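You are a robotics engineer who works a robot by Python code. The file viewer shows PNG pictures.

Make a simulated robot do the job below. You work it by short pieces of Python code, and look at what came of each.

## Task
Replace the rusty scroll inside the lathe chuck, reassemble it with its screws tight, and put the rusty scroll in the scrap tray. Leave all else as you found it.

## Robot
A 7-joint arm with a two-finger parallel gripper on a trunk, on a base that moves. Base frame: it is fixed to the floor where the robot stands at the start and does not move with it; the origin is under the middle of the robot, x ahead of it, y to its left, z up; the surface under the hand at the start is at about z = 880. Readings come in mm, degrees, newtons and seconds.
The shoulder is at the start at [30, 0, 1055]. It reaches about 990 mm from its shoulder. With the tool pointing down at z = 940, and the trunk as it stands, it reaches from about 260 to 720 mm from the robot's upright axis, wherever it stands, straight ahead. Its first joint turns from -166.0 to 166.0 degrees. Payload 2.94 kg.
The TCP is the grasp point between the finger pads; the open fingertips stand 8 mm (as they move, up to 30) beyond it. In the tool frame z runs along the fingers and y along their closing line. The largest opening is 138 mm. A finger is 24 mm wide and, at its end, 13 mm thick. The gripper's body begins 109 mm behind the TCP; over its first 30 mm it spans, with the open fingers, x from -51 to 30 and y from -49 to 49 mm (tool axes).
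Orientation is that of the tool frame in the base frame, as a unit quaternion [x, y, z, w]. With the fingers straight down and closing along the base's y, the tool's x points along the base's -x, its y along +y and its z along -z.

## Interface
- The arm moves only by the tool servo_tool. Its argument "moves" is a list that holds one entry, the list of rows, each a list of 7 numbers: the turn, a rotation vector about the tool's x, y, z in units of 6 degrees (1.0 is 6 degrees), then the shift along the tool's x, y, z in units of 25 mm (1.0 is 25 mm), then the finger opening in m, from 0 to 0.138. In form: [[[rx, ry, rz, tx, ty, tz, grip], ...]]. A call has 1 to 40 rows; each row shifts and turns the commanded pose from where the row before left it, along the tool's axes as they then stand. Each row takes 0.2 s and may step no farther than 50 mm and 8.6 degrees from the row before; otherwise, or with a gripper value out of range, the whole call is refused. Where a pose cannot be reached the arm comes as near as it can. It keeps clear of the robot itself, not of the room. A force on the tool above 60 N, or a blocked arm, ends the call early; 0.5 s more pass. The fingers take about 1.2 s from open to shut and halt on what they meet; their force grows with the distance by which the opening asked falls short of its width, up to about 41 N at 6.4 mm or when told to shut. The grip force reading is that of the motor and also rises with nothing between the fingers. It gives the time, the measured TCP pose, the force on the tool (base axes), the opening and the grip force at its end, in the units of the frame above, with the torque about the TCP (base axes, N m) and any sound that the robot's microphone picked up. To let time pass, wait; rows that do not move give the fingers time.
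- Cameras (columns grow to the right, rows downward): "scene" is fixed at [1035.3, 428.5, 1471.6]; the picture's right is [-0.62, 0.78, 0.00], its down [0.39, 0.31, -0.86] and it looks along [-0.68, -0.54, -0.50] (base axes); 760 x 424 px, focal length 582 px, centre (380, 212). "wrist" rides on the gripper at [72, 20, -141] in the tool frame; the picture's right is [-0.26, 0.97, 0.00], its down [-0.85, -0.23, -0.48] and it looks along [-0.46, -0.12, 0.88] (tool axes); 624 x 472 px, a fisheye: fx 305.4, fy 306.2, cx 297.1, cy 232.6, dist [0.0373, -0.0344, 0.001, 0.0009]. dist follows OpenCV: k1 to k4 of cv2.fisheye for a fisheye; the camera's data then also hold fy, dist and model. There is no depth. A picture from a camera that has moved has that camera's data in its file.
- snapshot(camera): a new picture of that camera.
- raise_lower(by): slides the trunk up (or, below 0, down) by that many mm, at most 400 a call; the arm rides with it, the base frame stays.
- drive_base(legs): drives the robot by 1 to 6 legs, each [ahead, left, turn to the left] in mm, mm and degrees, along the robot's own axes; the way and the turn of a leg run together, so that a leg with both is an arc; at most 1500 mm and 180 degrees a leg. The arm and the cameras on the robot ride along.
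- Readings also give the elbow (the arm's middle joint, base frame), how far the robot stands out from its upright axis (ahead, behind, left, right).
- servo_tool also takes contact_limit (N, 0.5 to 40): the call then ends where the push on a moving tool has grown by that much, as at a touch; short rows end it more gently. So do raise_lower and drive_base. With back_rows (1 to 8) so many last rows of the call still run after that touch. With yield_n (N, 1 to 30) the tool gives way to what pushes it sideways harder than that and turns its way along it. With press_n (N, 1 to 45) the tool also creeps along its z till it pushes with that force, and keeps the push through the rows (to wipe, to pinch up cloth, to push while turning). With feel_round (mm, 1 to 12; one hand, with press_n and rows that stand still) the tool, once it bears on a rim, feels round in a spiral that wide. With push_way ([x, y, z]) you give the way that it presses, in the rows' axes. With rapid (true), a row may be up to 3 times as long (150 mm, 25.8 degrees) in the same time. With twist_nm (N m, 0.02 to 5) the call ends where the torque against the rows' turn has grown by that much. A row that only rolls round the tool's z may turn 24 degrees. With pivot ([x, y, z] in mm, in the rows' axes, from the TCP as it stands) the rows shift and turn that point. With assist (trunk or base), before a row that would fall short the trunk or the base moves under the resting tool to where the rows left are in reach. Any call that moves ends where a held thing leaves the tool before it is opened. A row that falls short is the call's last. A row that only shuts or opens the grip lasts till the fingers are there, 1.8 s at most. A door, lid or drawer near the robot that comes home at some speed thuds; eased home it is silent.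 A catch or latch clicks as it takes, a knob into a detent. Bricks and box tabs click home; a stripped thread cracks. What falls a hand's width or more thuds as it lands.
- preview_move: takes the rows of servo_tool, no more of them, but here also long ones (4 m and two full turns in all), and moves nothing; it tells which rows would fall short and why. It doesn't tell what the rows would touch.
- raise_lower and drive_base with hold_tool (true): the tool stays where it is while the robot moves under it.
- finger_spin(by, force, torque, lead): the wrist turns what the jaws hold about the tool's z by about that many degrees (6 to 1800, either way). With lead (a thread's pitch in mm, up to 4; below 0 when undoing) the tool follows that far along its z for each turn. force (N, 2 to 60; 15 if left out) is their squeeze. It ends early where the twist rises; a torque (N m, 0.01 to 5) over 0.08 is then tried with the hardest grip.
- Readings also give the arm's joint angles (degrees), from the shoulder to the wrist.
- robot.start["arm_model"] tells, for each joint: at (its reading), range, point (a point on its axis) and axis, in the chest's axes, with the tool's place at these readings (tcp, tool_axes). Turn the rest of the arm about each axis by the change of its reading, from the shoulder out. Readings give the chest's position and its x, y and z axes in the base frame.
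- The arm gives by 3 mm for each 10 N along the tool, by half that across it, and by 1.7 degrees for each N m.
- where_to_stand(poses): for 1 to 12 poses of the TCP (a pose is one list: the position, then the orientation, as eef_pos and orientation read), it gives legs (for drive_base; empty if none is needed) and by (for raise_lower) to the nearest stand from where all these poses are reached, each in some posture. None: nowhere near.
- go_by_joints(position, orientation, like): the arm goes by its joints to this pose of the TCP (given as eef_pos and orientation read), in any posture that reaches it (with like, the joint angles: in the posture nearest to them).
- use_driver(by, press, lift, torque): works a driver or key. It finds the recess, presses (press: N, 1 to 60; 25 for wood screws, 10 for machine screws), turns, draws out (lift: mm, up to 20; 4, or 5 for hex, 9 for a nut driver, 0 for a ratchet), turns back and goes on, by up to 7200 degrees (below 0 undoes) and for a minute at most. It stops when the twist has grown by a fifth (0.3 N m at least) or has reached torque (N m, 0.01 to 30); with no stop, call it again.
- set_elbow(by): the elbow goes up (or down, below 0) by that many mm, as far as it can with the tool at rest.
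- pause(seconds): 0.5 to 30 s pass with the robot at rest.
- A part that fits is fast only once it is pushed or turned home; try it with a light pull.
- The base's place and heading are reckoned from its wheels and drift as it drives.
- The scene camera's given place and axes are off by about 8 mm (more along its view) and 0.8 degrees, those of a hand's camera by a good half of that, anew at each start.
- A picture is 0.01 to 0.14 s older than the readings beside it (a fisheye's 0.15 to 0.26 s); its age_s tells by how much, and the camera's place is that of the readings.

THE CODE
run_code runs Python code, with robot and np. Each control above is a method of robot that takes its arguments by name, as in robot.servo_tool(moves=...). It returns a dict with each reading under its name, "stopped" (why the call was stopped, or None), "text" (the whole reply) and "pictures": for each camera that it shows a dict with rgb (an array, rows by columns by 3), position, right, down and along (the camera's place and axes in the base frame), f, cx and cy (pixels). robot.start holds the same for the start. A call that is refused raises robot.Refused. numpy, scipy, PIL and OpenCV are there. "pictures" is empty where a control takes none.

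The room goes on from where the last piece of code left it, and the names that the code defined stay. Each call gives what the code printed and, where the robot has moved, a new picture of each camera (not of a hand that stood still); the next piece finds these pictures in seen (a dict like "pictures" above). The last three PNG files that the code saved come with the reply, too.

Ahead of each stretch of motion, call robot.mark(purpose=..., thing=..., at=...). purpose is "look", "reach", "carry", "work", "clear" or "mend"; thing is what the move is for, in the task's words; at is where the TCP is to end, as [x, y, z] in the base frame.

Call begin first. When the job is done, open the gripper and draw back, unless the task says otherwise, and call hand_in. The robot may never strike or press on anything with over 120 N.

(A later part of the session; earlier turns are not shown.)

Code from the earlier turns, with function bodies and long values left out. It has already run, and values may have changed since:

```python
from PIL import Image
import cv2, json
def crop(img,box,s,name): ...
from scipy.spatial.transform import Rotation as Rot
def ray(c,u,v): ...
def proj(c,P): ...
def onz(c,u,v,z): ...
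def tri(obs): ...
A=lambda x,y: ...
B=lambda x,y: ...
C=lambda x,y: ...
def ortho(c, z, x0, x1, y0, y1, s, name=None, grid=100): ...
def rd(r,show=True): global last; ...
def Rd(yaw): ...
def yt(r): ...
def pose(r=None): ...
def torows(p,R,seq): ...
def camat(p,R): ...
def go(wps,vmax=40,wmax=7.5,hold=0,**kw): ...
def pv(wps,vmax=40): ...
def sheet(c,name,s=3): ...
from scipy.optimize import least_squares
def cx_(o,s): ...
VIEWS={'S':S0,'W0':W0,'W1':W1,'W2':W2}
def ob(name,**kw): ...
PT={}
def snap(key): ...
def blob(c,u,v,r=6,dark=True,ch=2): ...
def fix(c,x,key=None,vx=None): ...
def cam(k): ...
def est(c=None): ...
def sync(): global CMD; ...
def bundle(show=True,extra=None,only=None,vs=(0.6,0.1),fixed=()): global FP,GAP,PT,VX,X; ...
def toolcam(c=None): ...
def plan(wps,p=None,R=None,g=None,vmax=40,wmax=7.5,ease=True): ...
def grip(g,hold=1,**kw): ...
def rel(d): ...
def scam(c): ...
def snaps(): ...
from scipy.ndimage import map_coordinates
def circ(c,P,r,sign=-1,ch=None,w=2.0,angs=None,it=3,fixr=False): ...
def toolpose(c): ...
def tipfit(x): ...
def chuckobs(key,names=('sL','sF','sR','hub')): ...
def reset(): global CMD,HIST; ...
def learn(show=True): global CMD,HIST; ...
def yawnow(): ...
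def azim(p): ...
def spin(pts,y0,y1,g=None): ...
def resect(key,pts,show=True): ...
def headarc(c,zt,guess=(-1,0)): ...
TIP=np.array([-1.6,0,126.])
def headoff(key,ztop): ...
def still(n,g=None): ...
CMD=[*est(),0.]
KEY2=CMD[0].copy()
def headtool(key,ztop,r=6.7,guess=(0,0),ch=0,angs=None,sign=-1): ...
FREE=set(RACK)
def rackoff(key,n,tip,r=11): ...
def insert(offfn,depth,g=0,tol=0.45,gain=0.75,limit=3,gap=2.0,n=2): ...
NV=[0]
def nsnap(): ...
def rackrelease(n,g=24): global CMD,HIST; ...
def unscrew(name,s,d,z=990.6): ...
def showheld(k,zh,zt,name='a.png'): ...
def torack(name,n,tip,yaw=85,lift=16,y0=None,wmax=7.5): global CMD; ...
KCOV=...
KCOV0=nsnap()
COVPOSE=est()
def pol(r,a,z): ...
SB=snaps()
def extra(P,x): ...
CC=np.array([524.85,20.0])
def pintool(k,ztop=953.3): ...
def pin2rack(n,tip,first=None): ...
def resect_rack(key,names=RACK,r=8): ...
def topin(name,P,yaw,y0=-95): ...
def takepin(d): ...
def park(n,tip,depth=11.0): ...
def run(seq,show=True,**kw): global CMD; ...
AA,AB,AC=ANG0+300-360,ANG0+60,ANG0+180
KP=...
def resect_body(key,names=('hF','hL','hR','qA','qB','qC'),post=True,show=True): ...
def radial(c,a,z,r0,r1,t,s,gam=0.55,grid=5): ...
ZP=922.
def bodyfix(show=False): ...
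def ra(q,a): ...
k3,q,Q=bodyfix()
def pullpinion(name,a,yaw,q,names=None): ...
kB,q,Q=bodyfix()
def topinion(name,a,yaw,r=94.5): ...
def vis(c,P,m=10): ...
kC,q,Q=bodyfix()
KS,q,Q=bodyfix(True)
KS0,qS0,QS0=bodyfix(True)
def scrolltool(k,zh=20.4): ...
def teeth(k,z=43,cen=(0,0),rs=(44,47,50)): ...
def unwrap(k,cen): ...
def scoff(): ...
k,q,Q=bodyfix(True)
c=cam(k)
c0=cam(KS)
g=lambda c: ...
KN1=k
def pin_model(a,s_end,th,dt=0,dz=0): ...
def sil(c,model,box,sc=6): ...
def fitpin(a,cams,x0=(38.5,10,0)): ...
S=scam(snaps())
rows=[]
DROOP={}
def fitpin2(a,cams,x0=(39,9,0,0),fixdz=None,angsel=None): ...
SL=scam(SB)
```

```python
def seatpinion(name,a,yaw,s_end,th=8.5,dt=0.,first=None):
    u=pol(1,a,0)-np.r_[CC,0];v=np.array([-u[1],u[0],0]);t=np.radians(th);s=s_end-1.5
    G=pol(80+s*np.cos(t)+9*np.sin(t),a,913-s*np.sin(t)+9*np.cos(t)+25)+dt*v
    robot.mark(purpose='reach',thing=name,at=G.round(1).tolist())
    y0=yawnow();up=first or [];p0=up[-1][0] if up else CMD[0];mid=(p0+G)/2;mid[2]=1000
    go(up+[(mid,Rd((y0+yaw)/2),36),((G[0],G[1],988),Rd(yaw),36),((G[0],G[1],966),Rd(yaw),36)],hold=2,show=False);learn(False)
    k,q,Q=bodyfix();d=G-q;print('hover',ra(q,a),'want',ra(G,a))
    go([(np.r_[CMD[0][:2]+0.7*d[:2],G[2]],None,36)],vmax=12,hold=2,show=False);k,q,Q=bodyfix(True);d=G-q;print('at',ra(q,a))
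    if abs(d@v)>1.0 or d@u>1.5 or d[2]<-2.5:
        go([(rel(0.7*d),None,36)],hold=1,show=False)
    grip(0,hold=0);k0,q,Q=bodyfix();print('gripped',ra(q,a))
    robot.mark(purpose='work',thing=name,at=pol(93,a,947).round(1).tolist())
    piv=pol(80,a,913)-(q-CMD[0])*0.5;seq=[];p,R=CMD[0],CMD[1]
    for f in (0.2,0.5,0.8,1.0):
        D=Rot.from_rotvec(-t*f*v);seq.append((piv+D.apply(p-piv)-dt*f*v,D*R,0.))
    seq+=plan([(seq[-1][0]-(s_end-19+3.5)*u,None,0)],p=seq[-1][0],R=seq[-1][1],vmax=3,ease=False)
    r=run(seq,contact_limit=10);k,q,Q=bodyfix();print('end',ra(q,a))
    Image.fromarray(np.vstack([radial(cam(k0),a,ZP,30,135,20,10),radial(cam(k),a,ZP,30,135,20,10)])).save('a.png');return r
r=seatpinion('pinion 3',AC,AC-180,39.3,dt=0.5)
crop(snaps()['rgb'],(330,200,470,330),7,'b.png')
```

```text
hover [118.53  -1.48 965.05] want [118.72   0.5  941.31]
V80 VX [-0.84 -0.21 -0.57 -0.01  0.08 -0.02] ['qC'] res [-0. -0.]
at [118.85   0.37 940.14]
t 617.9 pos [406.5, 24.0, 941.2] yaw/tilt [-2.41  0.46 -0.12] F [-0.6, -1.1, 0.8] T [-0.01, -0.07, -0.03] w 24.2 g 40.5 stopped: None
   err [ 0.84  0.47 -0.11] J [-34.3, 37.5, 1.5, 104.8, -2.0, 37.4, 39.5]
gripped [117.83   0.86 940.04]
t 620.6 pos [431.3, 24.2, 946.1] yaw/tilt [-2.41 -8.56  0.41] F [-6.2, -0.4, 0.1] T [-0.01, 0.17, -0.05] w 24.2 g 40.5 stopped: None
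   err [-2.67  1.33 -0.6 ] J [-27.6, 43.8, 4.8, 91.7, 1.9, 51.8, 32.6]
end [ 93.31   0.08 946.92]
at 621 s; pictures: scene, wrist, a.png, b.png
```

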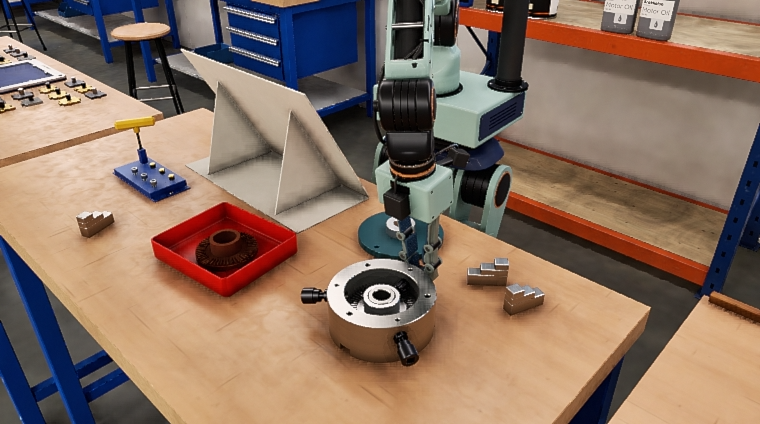

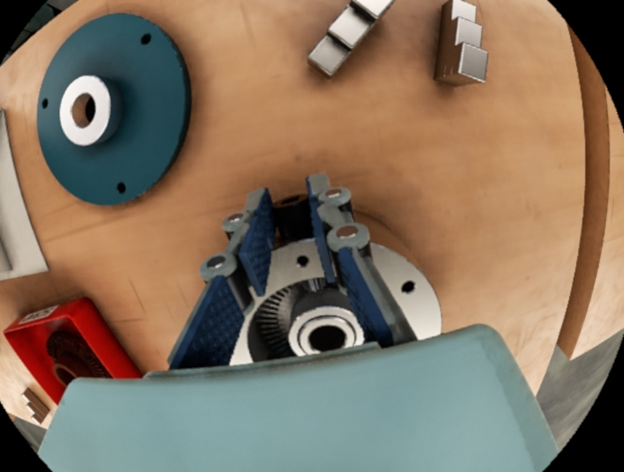

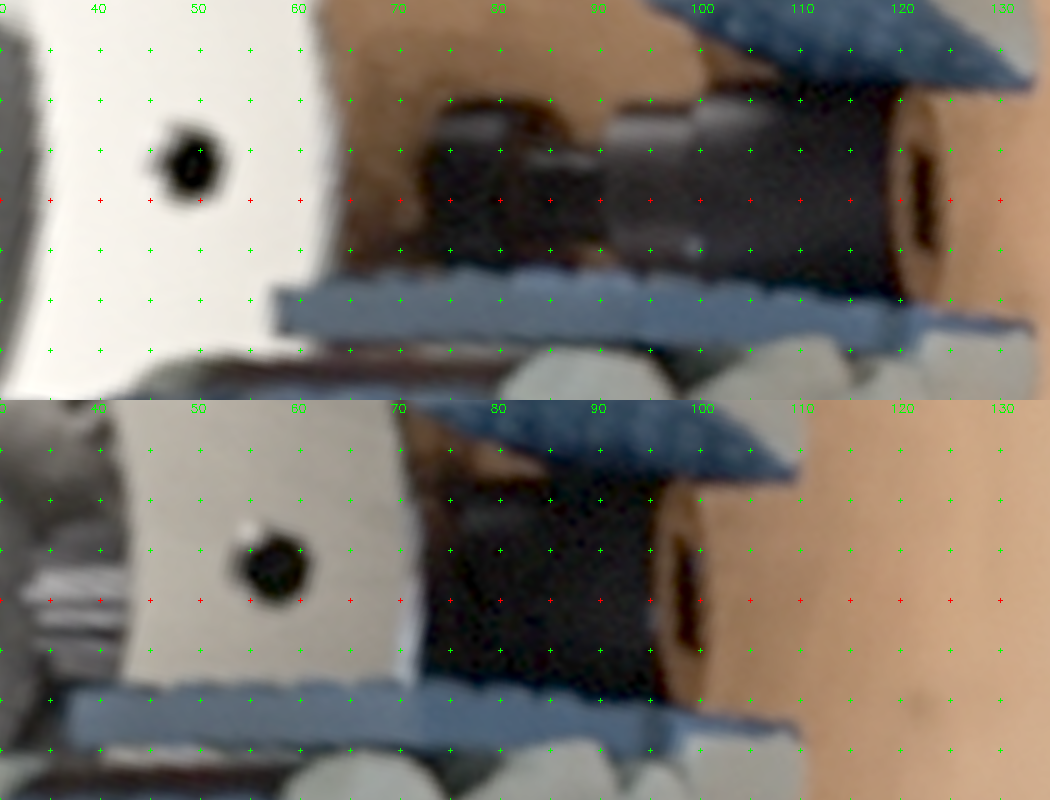

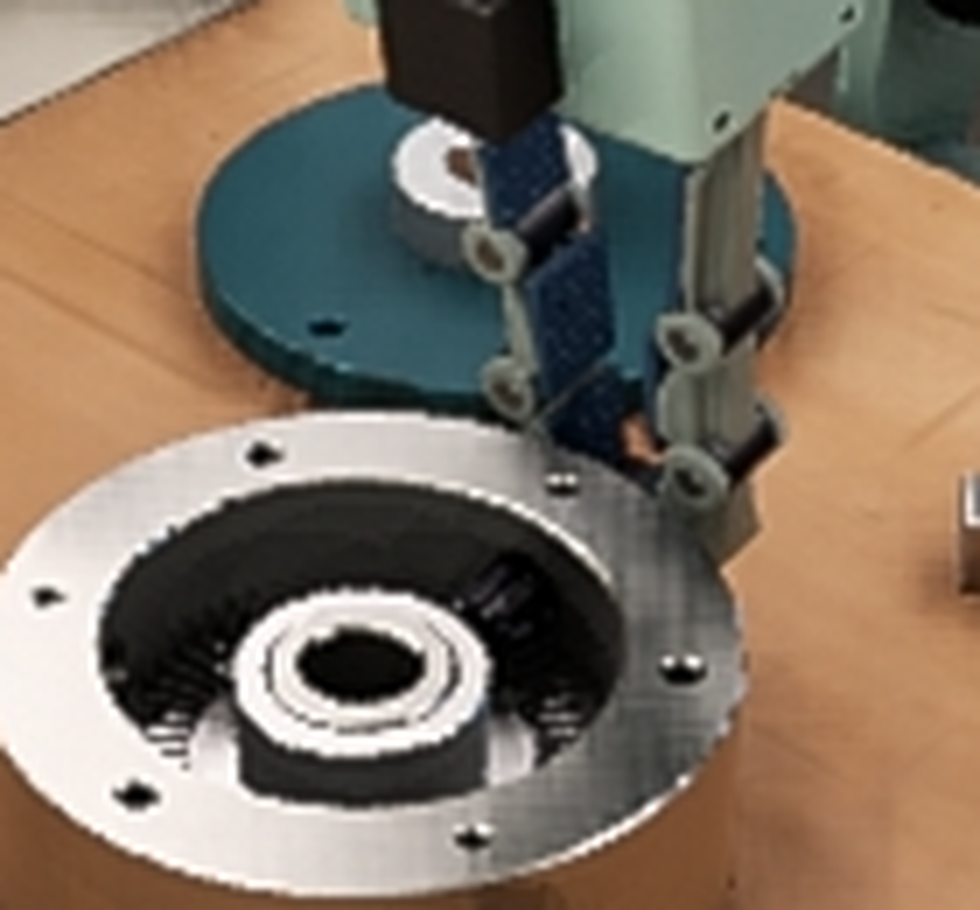

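```python
def letgo_pinion(name,a):
    u=pol(1,a,0)-np.r_[CC,0];robot.mark(purpose='clear',thing=name,at=rel([0,0,45]).round(1).tolist())
    run([(CMD[0]+1.5*u,CMD[1],36.)]*2,show=False)
    return [(rel(2*u+[0,0,42]),None,36)]
f=letgo_pinion('pinion 3',AC)
r=seatpinion('pinion 2',AB,AB,39.4,th=8.2,dt=-0.6,first=f)
crop(snaps()['rgb'],(290,230,470,390),6,'b.png')
```

```text
hover [121.08   1.04 965.56] want [118.8  -0.6 941.5]
V84 VX [ 1.48  2.14  1.92  0.05 -0.06 -0.08] ['hF', 'hL', 'qB'] res [-0.   0.   0.1  0.1 -0.1 -0.1]
at [118.49  -2.13 942.52]
t 626.6 pos [587.1, 119.0, 940.8] yaw/tilt [57.49  0.05  0.16] F [-0.6, 0.6, -0.4] T [-0.03, 0.0, 0.02] w 24.3 g 40.6 stopped: None
   err [-0.79 -0.37  0.01] J [-28.4, 70.6, 14.0, 39.0, -13.8, 71.3, -19.8]
gripped [118.5   -0.23 941.82]
t 629.4 pos [573.2, 98.8, 946.4] yaw/tilt [57.55  4.67  7.39] F [4.1, 8.2, 0.6] T [0.25, -0.15, 0.02] w 24.3 g 40.2 stopped: None
   err [0.98 3.04 0.47] J [-21.9, 57.6, 16.2, 65.8, -12.2, 50.4, -20.4]
end [ 94.05   0.5  947.  ]
at 629 s; pictures: scene, wrist, a.png, b.png
```

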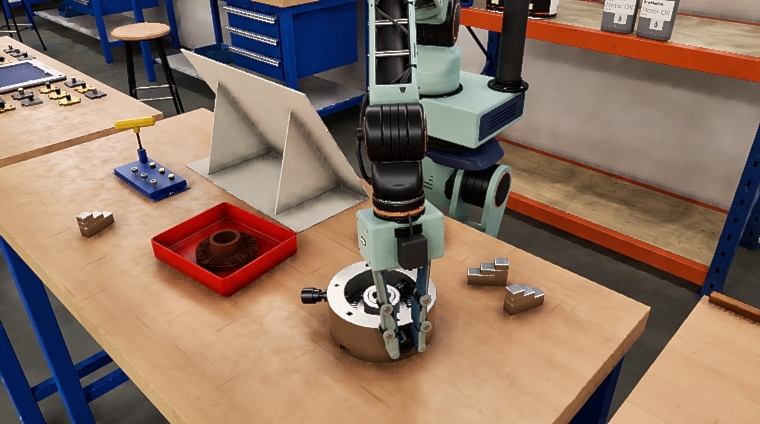

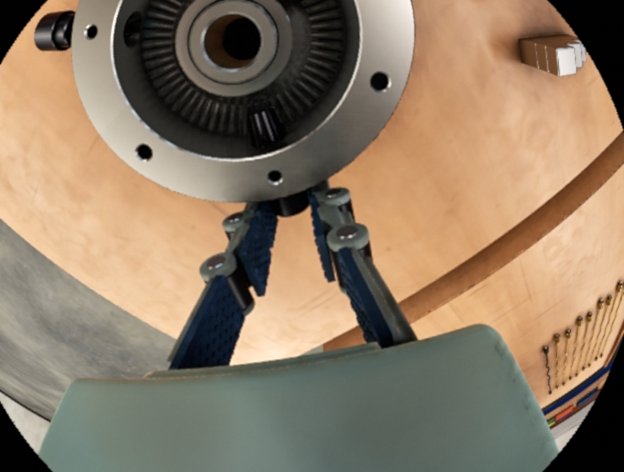

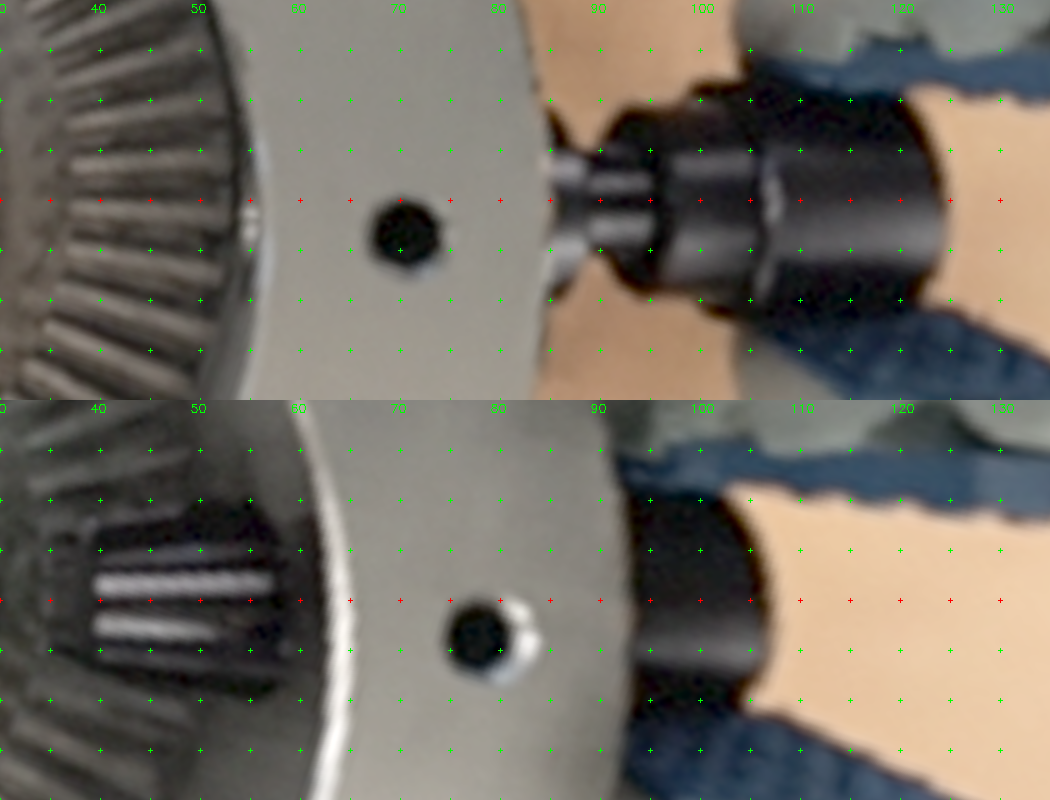

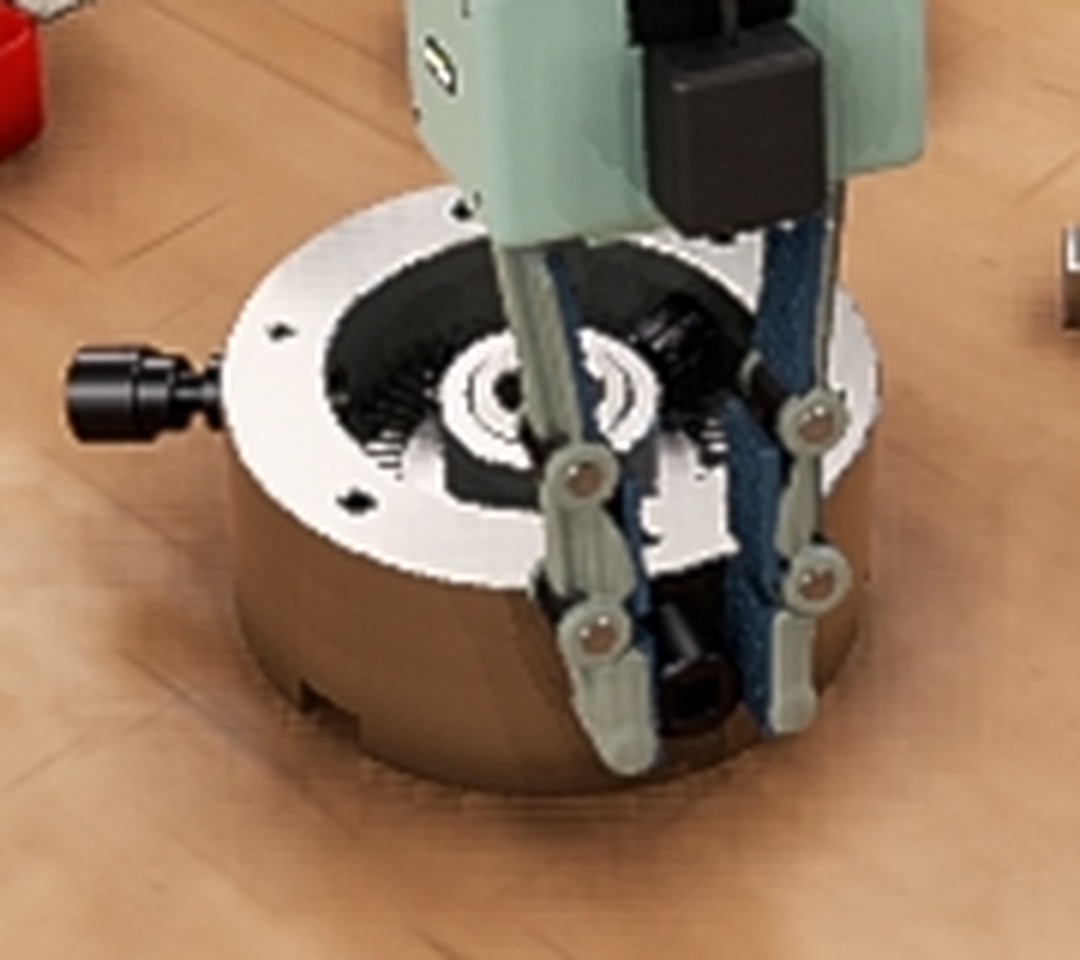

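```python
f=letgo_pinion('pinion 2',AB)
r=seatpinion('pinion 1',AA,AA,40.4,th=8.6,dt=0.,first=f)
crop(snaps()['rgb'],(290,230,470,390),6,'b.png')
```

```text
hover [121.01  -0.39 967.1 ] want [119.81  -0.   941.08]
V88 VX [ 0.41 -0.22  0.96 -0.   -0.08 -0.06] ['hF', 'hR', 'qA'] res [ 0.1 -0.1  0.1 -0.1 -0.1  0.1]
at [119.96   0.25 940.98]
t 636.4 pos [580.6, -86.6, 938.9] yaw/tilt [-62.42  -0.1    0.06] F [-0.4, 0.4, 0.7] T [0.01, 0.02, 0.01] w 24.5 g 40.9 stopped: None
   err [ 0.43 -1.07 -2.18] J [-23.3, 52.0, -11.0, 76.8, 11.0, 52.3, 72.2]
gripped [119.99   0.4  940.38]
t 639.3 pos [568.1, -64.1, 946.5] yaw/tilt [-62.51   4.31  -8.09] F [4.7, -5.6, -1.2] T [-0.21, -0.2, -0.03] w 24.5 g 40.9 stopped: None
   err [ 1.61 -4.69 -0.19] J [-34.1, 50.8, -17.1, 79.9, 5.3, 49.9, 82.3]
end [ 94.3   -0.12 947.02]
at 639 s; pictures: scene, wrist, a.png, b.png
```

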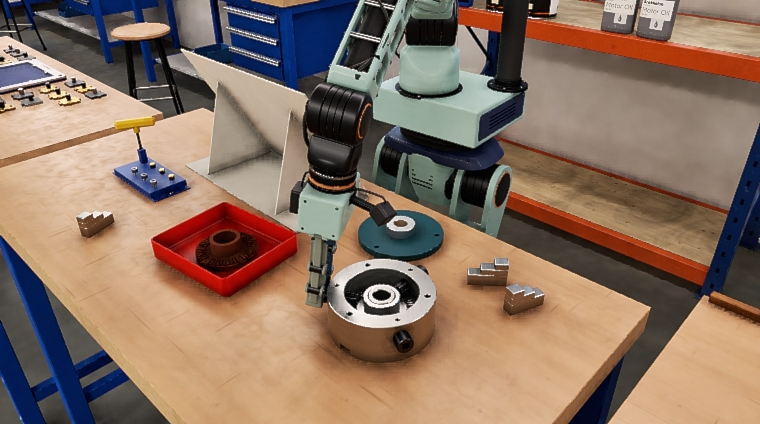

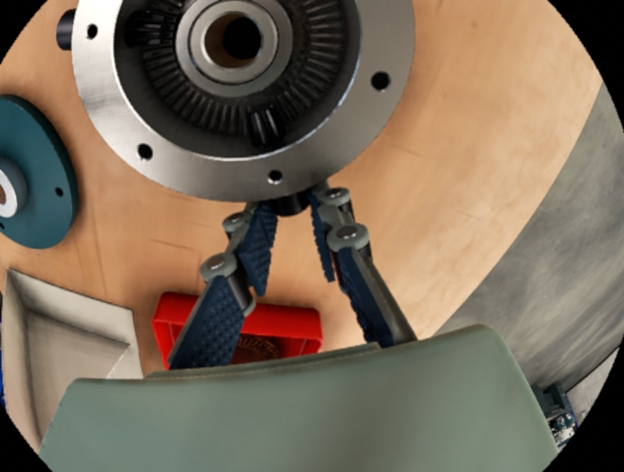

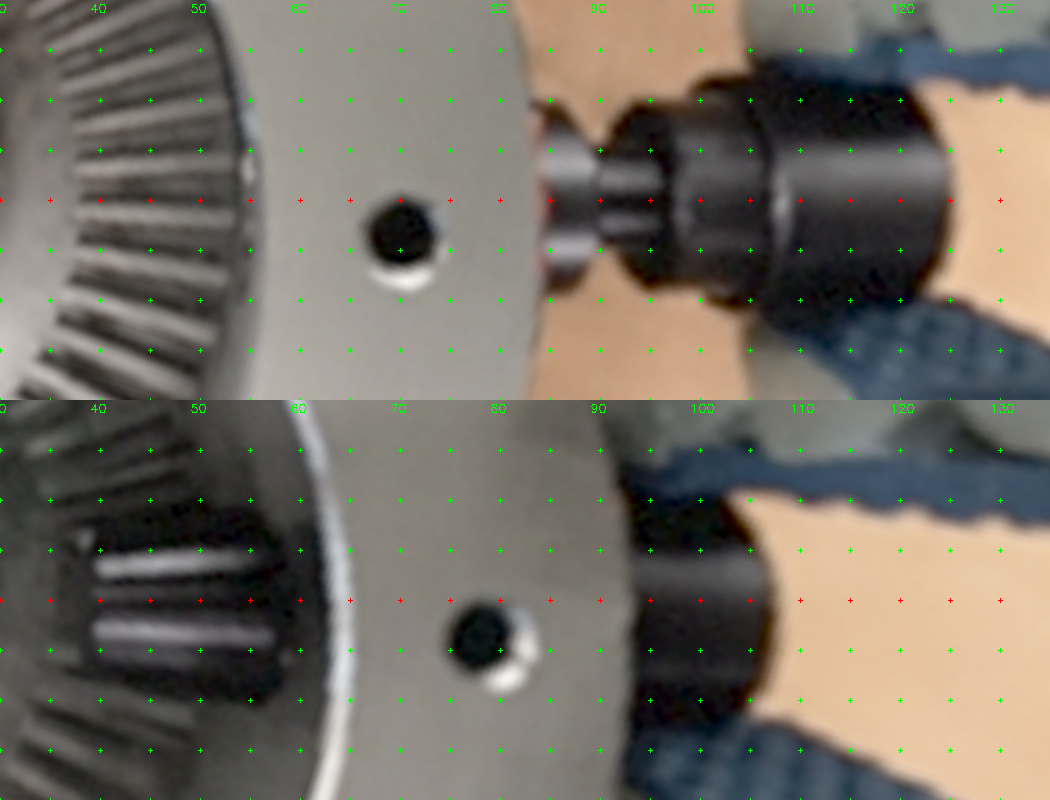

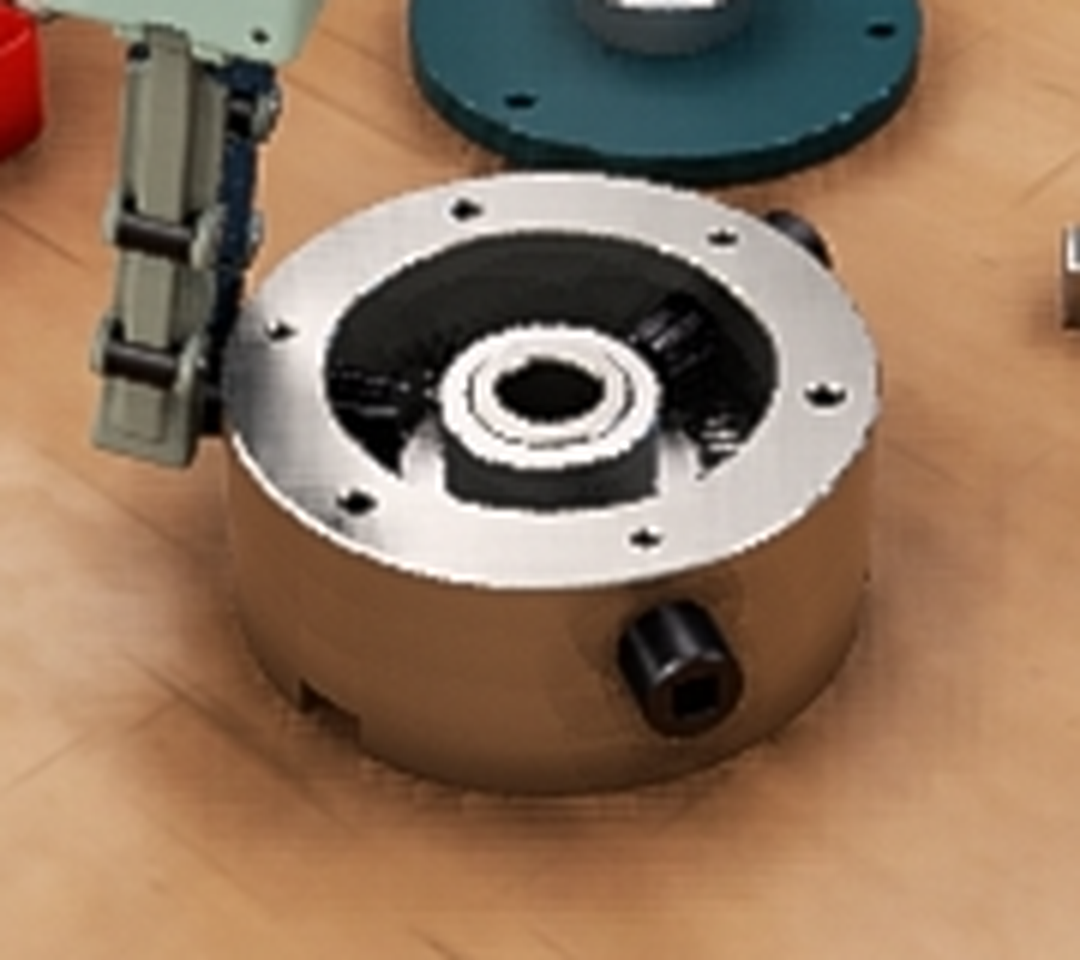

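```python
import inspect
print(list(VIEWS.keys())[-20:]); print(KCOV0,KCOV,COVPOSE, TIP, KEY2)
Image.fromarray(seen['scene']['rgb']).save('s.png')
Image.fromarray(seen['wrist']['rgb']).save('w.png')
```

```text
['V71', 'V72', 'V73', 'V74', 'V75', 'V76', 'V77', 'V78', 'V79', 'V80', 'V81', 'V82', 'V83', 'V84', 'V85', 'V86', 'V87', 'V88', 'V89', 'V90']
V22 V20 (array([523.69,  19.77, 990.12]), Rotation.from_matrix(array([[-0.72,  0.7 , -0.  ],
                            [ 0.7 ,  0.72, -0.  ],
                            [ 0.  , -0.  , -1.  ]]))) [ -1.6   0.  126. ] [ 449.94 -739.71 1005.31]
at 639 s; pictures: s.png, w.png
```

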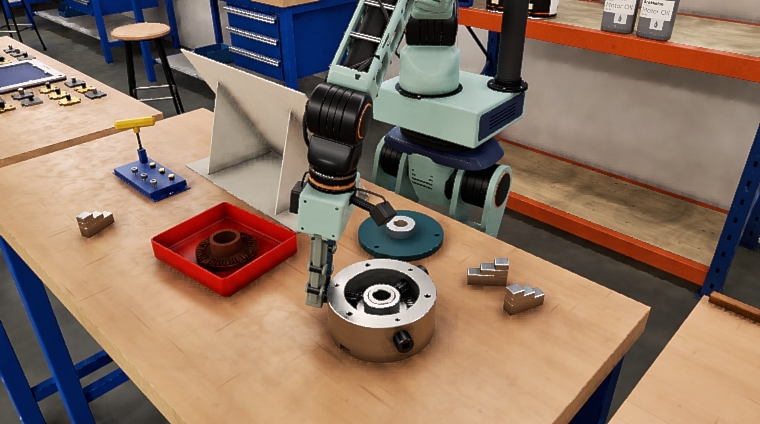

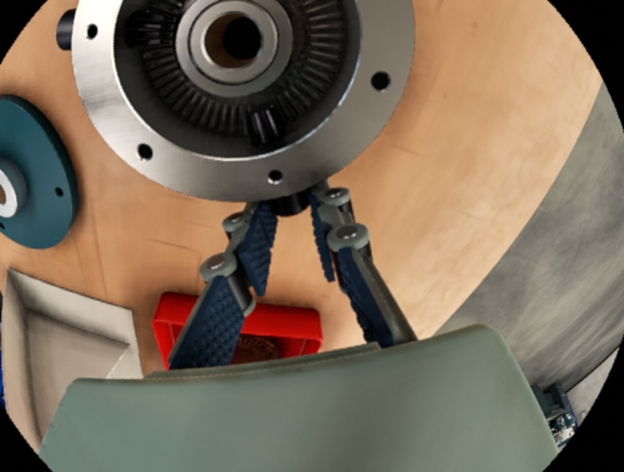

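```python
def torackpin(name,n,first,z=950,g=24,yaw=-95,y0=None):
    h=PT[n];y0=yawnow() if y0 is None else y0
    robot.mark(purpose='reach',thing=name,at=[round(float(h[0]),1),round(float(h[1]),1),930])
    wp=first+[((535,-260,1040),Rd(y0+(yaw-y0)*0.5),g),((500,-500,1025),Rd(yaw),g),((h[0]+6,h[1]+35,1000),Rd(yaw),g),((h[0],h[1]+4,z+25),Rd(yaw),g),((h[0],h[1]+1,z),Rd(yaw),g)]
    r=go(wp,hold=2)
    if not r['stopped']: learn()
    return r
f=letgo_pinion('pinion 1',AA)
r=torackpin('brass pin 1','rn1',f+[((562,-110,1020),Rd(-66),24)],y0=-62.4)
k=nsnap();d=pintool(k,905.9)
ortho(toolcam(VIEWS[k]),est(VIEWS[k])[0][2]-905.9,-20,20,-20,20,15,'a.png',5)
```

```text
t 644.5 pos [459.6, -613.4, 950.5] yaw/tilt [-94.94  -0.08   0.08] F [-0.4, 0.7, 0.1] T [0.01, 0.01, -0.03] w 23.9 g 0.0 stopped: None
   err [-1.1  -0.14  0.5 ] J [24.3, 49.2, -21.5, 83.4, 20.8, 51.5, 42.9]
   learn [-0.26 -0.    0.04  0.    0.02 -0.01] est [ 459.9  -613.34  950.19] est-cmd [-0.54 -0.08  0.15] [0.07 0.11 0.16]
head in tool [-0.13  0.9  44.29] r 6.22 e 0.16 -> move [ 0.89 -0.21 -0.  ]
at 645 s; pictures: scene, wrist, a.png
```

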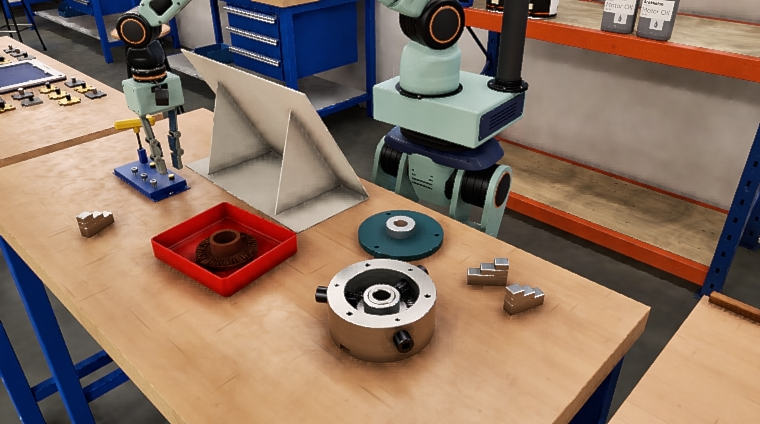

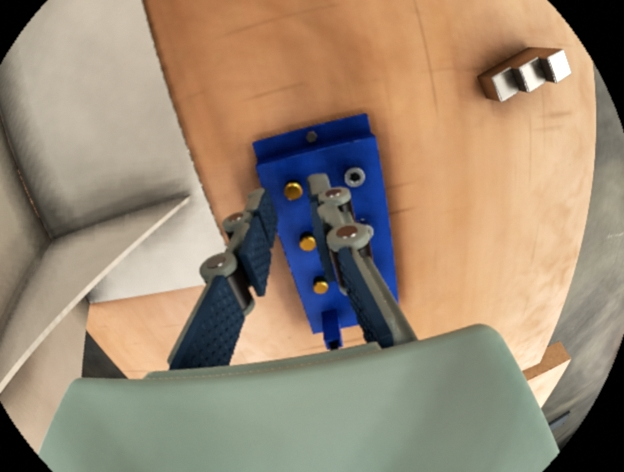

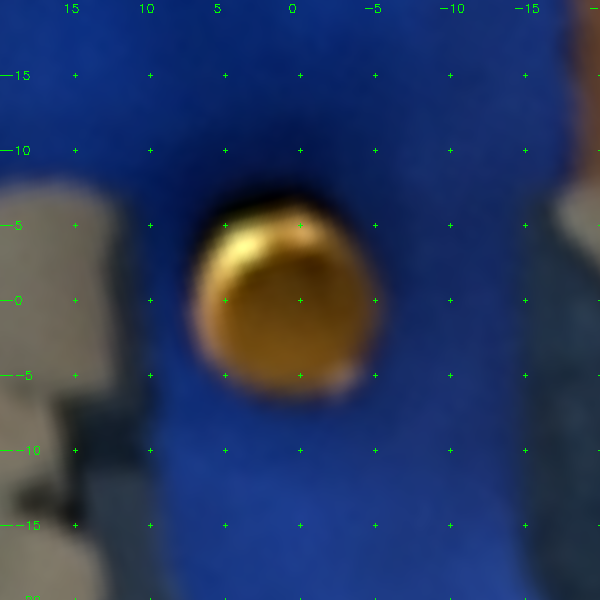

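```python
def takerackpin(d,ztop=905.9,z=930.1):
    go([(np.r_[CMD[0][:2]+0.75*d[:2],z],None,24)],vmax=10,hold=1);d=pintool(nsnap(),ztop)
    if np.hypot(*d[:2])>1.3: go([(rel(0.7*d),None,24)])
    grip(0,hold=0);zh=est()[0][2]-ztop;print('head top in tool',zh)
    return zh
zh=takerackpin(d)
robot.mark(purpose='carry',thing='brass pin 1 into the chuck body',at=[556.2,-39.8,977.5])
r=go([(rel([0,0,18]),None,0)],vmax=4.5,contact_limit=8)
k=nsnap();showheld(k,zh,zh+23)
P,rr,e=circ(toolcam(VIEWS[k]),[0,0,zh],6.0,ch=[1,1,-2],angs=np.r_[-60:50:5,130:250:5]);print(P,rr,e)
```

```text
t 645.6 pos [459.7, -614.0, 930.6] yaw/tilt [-94.94  -0.08   0.08] F [0.1, 0.5, 0.8] T [0.01, 0.0, -0.02] w 23.9 g 0.2 stopped: None
   err [-1.4  -0.58  0.5 ] J [24.6, 51.1, -20.9, 83.3, 21.3, 49.8, 42.6]
head in tool [ 0.5  -0.77 25.  ] r 6.08 e 0.18 -> move [-0.72  0.57  0.  ]
t 646.4 pos [459.5, -613.9, 930.6] yaw/tilt [-94.94  -0.08   0.08] F [-0.4, -0.1, -0.3] T [0.0, 0.03, -0.02] w 12.1 g 40.7 stopped: None
   err [-1.6  -0.48  0.5 ] J [24.6, 51.1, -20.9, 83.3, 21.3, 49.8, 42.6]
head top in tool 25.00489309200907
t 647.7 pos [461.4, -613.5, 946.4] yaw/tilt [-94.94  -0.08   0.08] F [0.7, -0.2, -0.4] T [-0.01, -0.03, 0.0] w 12.1 g 40.3 stopped: None
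   err [ 0.3  -0.08 -1.7 ] J [24.3, 49.5, -21.4, 83.2, 20.9, 51.4, 43.0]
[ 0.17  0.04 25.  ] 5.8708532130983055 0.38006177839407634
at 648 s; pictures: scene, wrist, a.png
```

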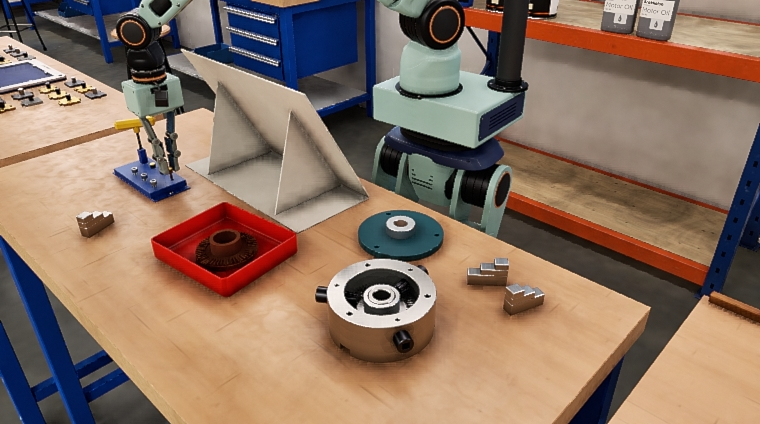

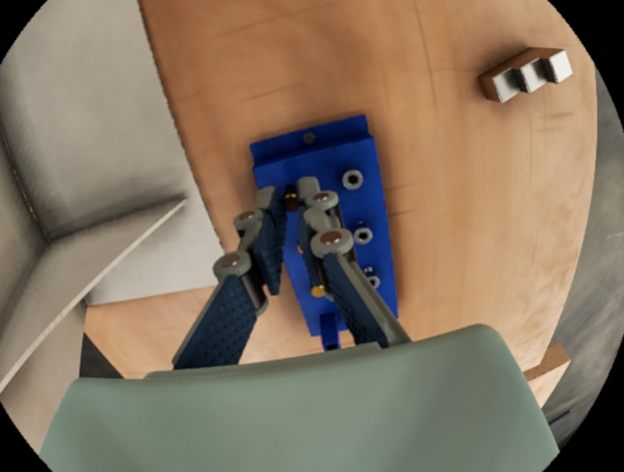

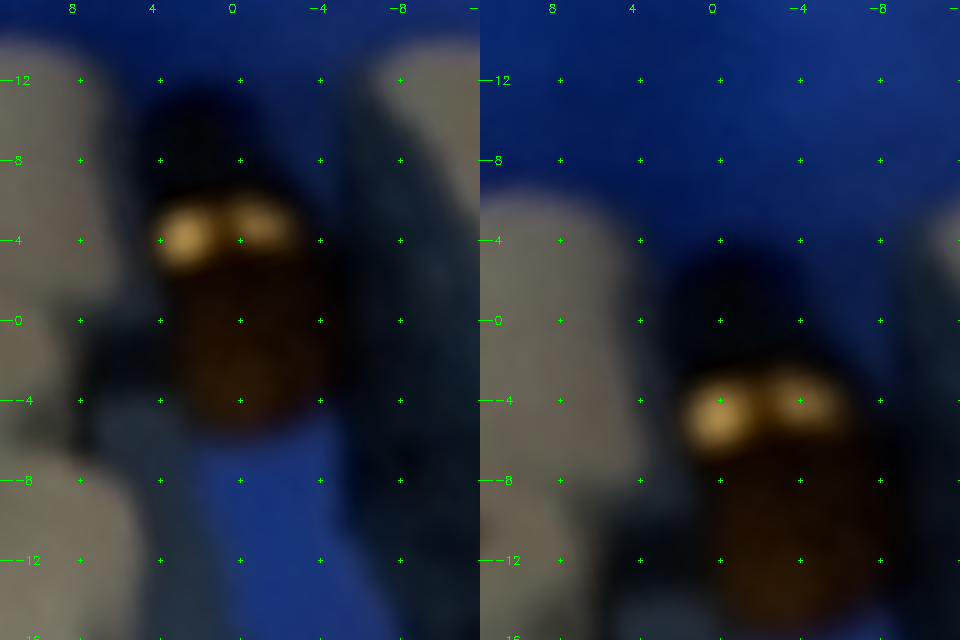

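```python
OPEN={'hF','hL','hR','qA','qB','qC'}
def bodyoff(n,tip,ex=(),show=True):
    k=nsnap();c=resect_body(k,names=[m for m in ('hF','hL','hR','qA','qB','qC') if m in OPEN and m!=n and m not in ex],show=show);q,Q=toolpose(c)
    d=PT[n]-(q+Q.apply(tip));print('hole - tip',d,'true-cmd',q-CMD[0]);return d
def pin2body(n,tip,yaw=-95,gap=8):
    h=PT[n];tgt=np.array([h[0],h[1]-0.5,h[2]+gap])-Rd(yaw).apply(tip);y0=yawnow()
    wp=[(rel([2,12,30]),None,0),((490,-530,1020),None,0),((535,-260,1045),Rd((y0+yaw)/2),0),((tgt[0],tgt[1]-45,1040),Rd(yaw),0),((tgt[0],tgt[1]-5,tgt[2]+18),Rd(yaw),0),(tgt,Rd(yaw),0)]
    r=go(wp,hold=2)
    if not r['stopped']: learn()
    return r
tip=np.array([0.3,0,zh+23])
r=pin2body('qA',tip,yaw=-85)
d=bodyoff('qA',tip)
k='V%d'%NV[0];c=cam(k)
a=ortho(c,943.57,536,576,-60,-20,15,'a.png',5)
```

```text
t 651.9 pos [555.5, -41.8, 997.4] yaw/tilt [-85.06   0.07   0.25] F [-0.1, -0.4, -0.8] T [-0.03, 0.0, 0.03] w 12.1 g 40.8 stopped: None
   err [-0.69 -1.21 -2.18] J [-32.0, 46.3, -16.8, 78.4, 14.6, 57.5, 97.4]
   learn [-0.06 -0.08 -0.35  0.01  0.01 -0.  ] est [555.75 -41.08 997.15] est-cmd [-0.39 -0.41 -2.08] [ 0.14  0.01 -0.04]
V94 VX [ 0.05 -0.13  0.6   0.01 -0.07 -0.  ] ['hF', 'hL', 'hR', 'qB', 'qC', 'post'] res [ 0.1  0.6 -0.1  0.   0.1  0.2 -0.2 -0.1  0.2 -0.3 -0.1 -0.1]
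hole - tip [ 0.22  0.53 -6.03] true-cmd [-0.13 -0.01 -1.62]
at 652 s; pictures: scene, wrist, a.png
```

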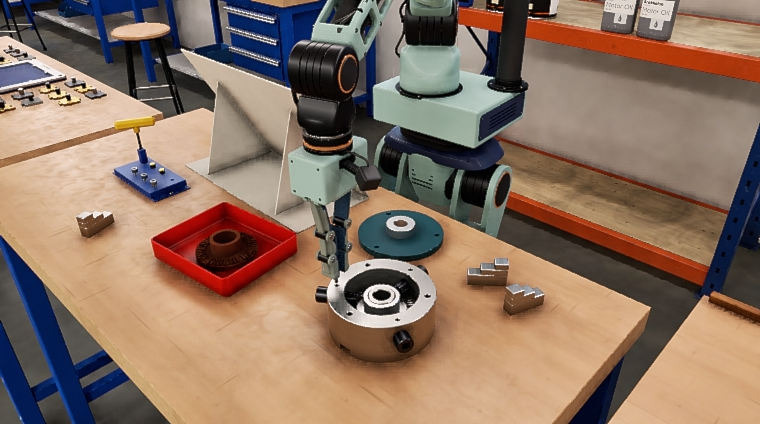

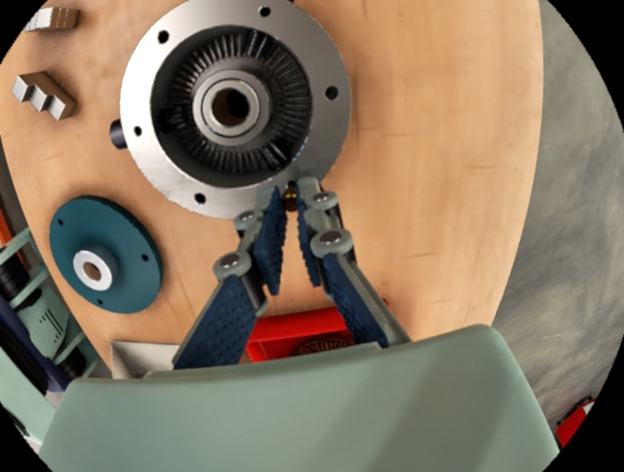

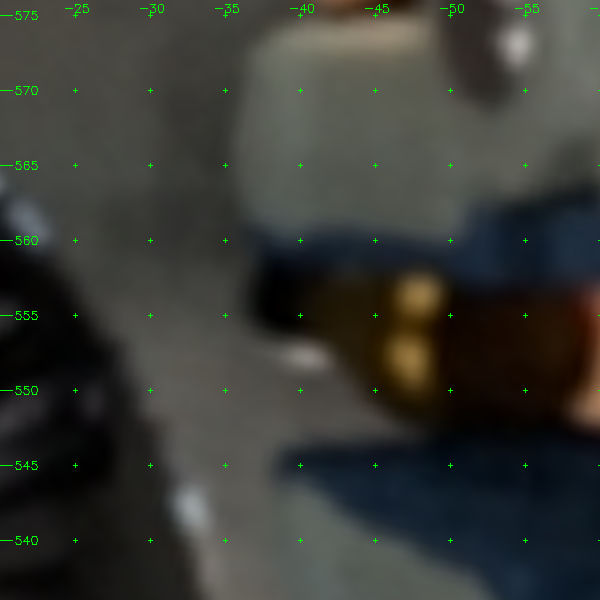

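```python
r=insert(lambda:bodyoff('qA',tip),depth=14.5,tol=0.45,n=1,gain=0.9,gap=1.5)
d=bodyoff('qA',tip);print('depth',d[2],'est head top',est()[0][2]-zh)
```

```text
V95 VX [ 0.05 -0.13  0.6   0.01 -0.07 -0.  ] ['hF', 'hL', 'hR', 'qB', 'qC', 'post'] res [ 0.1  0.6 -0.1  0.   0.1  0.2 -0.2 -0.1  0.2 -0.3 -0.1 -0.1]
hole - tip [ 0.22  0.53 -6.03] true-cmd [-0.13 -0.01 -1.62]
V96 VX [-0.34 -1.25  2.27 -0.02 -0.01  0.09] ['hF', 'hL', 'hR', 'qB', 'qC', 'post'] res [ 0.   0.6 -0.1 -0.1  0.1  0.1 -0.2 -0.1  0.4 -0.  -0.1 -0.1]
hole - tip [-0.7  -0.1  -5.31] true-cmd [0.65 0.2  0.38]
t 654.5 pos [555.1, -40.2, 978.2] yaw/tilt [-85.06  -0.01   0.16] F [-1.2, 0.8, 0.2] T [0.01, -0.01, -0.02] w 12.1 g 40.8 stopped: stopped in row 7: the force on the tool changed by as much as was asked; the commanded pose now lies on the row's line, as far along as the tool got
V97 VX [ 1.31 -0.15  1.82  0.02 -0.09 -0.09] ['hF', 'hL', 'hR', 'qC', 'post'] res [ 0.1  0.2 -0.2  0.  -0.   0.   0.1 -0.1 -0.  -0.2]
hole - tip [-0.03 -0.38 13.03] true-cmd [1.16 0.37 0.35]
depth 13.029810699998734 est head top 952.4663747121556
at 654 s; pictures: scene, wrist
```

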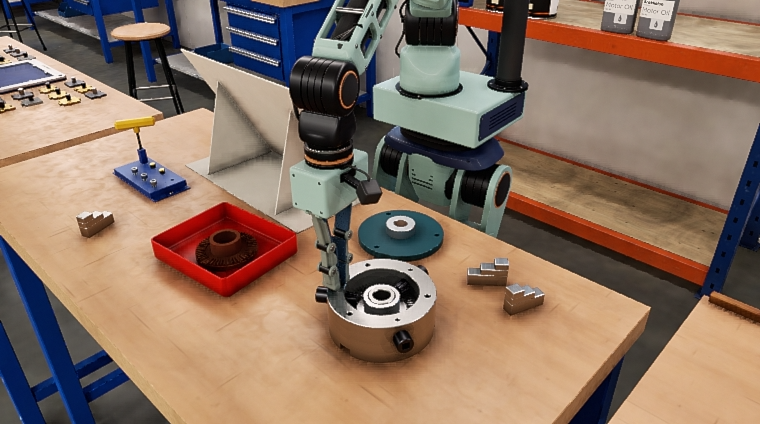

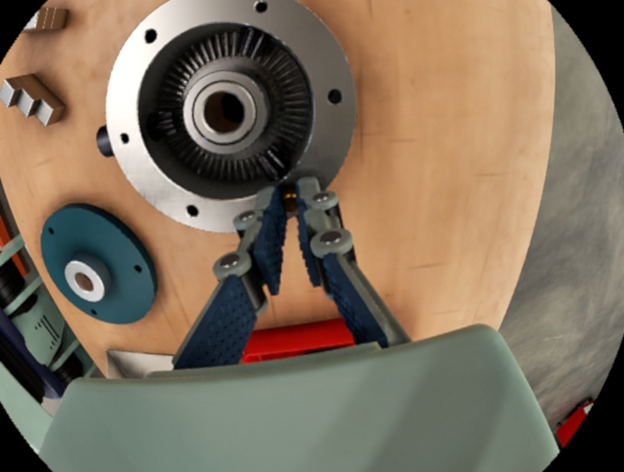

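```python
OPEN.discard('qA');FREE.add('rn1')
def letgo(name,g=24,up=30):
    CMD[2]=0.;reset()
    robot.mark(purpose='clear',thing=name,at=rel([0,0,up]).round(1).tolist())
    grip(g,hold=0,show=False)
    return [(rel([0,0,up*0.55]),None,g),(rel([0,-6,up]),None,g)]
f=letgo('brass pin 1',up=40)
r=torackpin('brass pin 2','rn2',f)
k=nsnap();d=pintool(k,905.9)
s=snaps()
box=(305,245,460,370)
A_=Image.fromarray(SB['rgb']).crop(box).resize((620,500),Image.LANCZOS);B_=Image.fromarray(s['rgb']).crop(box).resize((620,500),Image.LANCZOS)
Image.fromarray(np.hstack([np.array(A_),np.array(B_)])).save('a.png')
```

```text
t 659.3 pos [458.2, -657.2, 953.2] yaw/tilt [-95.19   0.     0.  ] F [-0.4, 0.0, 0.0] T [-0.03, -0.01, 0.02] w 23.7 g 0.1 stopped: None
   err [ 1.   -2.27  3.2 ] J [28.8, 52.4, -21.3, 76.0, 20.4, 55.3, 41.2]
   learn [ 1.02 -1.23  2.38 -0.16  0.03  0.05] est [ 458.75 -657.23  952.95] est-cmd [ 0.53 -1.07  0.57] [ 0.1   0.   -0.25]
head in tool [ 1.87 -1.81 47.05] r 5.9 e 0.13 -> move [-1.64  2.01 -0.  ]
at 659 s; pictures: scene, wrist, a.png
```

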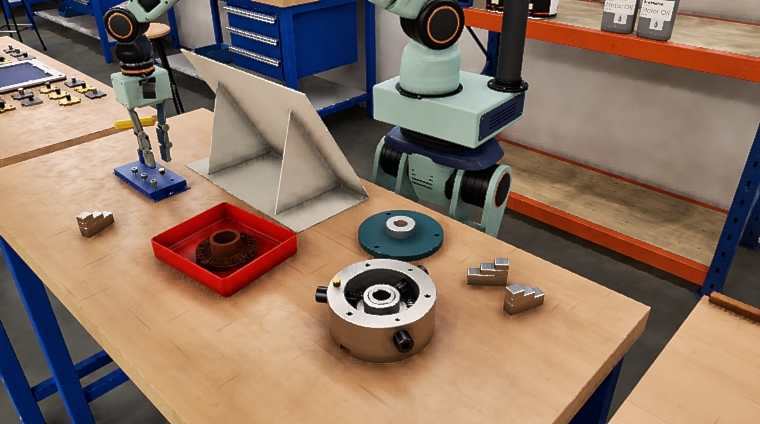

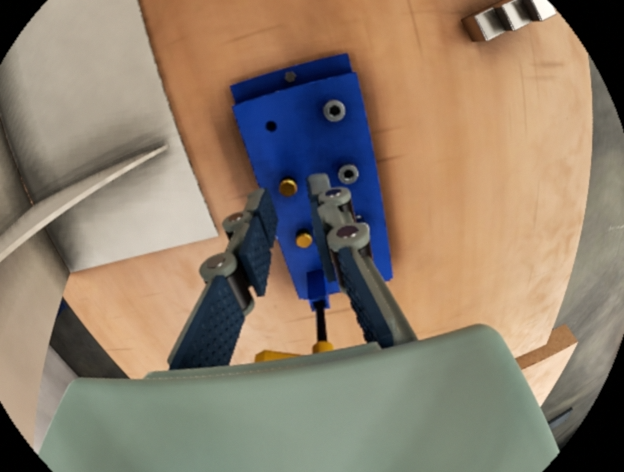

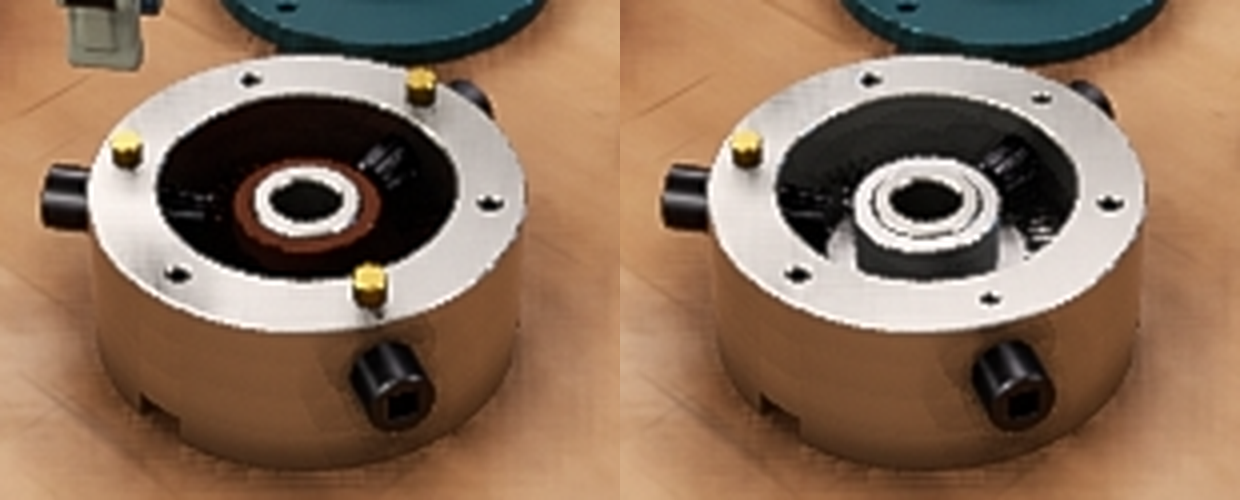

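```python
zh=takerackpin(d)
robot.mark(purpose='carry',thing='brass pin 2 into the chuck body',at=[561.0,77.0,977.5])
r=go([(rel([0,0,18]),None,0)],vmax=4.5,contact_limit=8)
k=nsnap();showheld(k,zh,zh+23)
P,rr,e=circ(toolcam(VIEWS[k]),[0,0,zh],6.0,ch=[1,1,-2],angs=np.r_[-60:50:5,130:250:5]);print(P,rr,e)
```

```text
t 660.4 pos [457.0, -655.5, 930.1] yaw/tilt [-95.19  -0.08  -0.08] F [0.2, -0.9, 0.3] T [0.03, -0.02, 0.01] w 23.7 g 0.0 stopped: None
   err [ 0.01 -0.85  0.  ] J [28.9, 54.1, -20.7, 76.7, 20.9, 52.9, 40.9]
head in tool [ 0.83 -1.12 24.29] r 6.01 e 0.17 -> move [-1.04  0.93 -0.  ]
t 660.9 pos [456.3, -652.9, 929.5] yaw/tilt [-95.19  -0.08  -0.08] F [-0.1, -0.8, 0.5] T [-0.02, 0.0, 0.0] w 23.7 g 0.0 stopped: None
   err [ 0.03  1.1  -0.6 ] J [28.7, 54.1, -20.7, 77.0, 21.0, 52.6, 41.0]
t 661.7 pos [455.8, -652.8, 929.6] yaw/tilt [-95.19  -0.08  -0.08] F [-1.0, -1.0, 0.4] T [-0.01, 0.0, -0.01] w 12.1 g 40.7 stopped: None
   err [-0.47  1.2  -0.5 ] J [28.7, 54.1, -20.7, 77.1, 21.0, 52.6, 41.0]
head top in tool 23.662290046936846
t 663.2 pos [457.3, -653.1, 947.7] yaw/tilt [-95.19  -0.08  -0.08] F [0.0, -0.4, 0.9] T [0.0, -0.01, -0.01] w 12.1 g 40.6 stopped: None
   err [ 1.03  0.9  -0.4 ] J [28.6, 52.3, -21.1, 77.2, 20.5, 54.1, 41.1]
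[-1.79  0.04 23.66] 5.753038604930745 0.5994346103928924
at 663 s; pictures: scene, wrist, a.png
```

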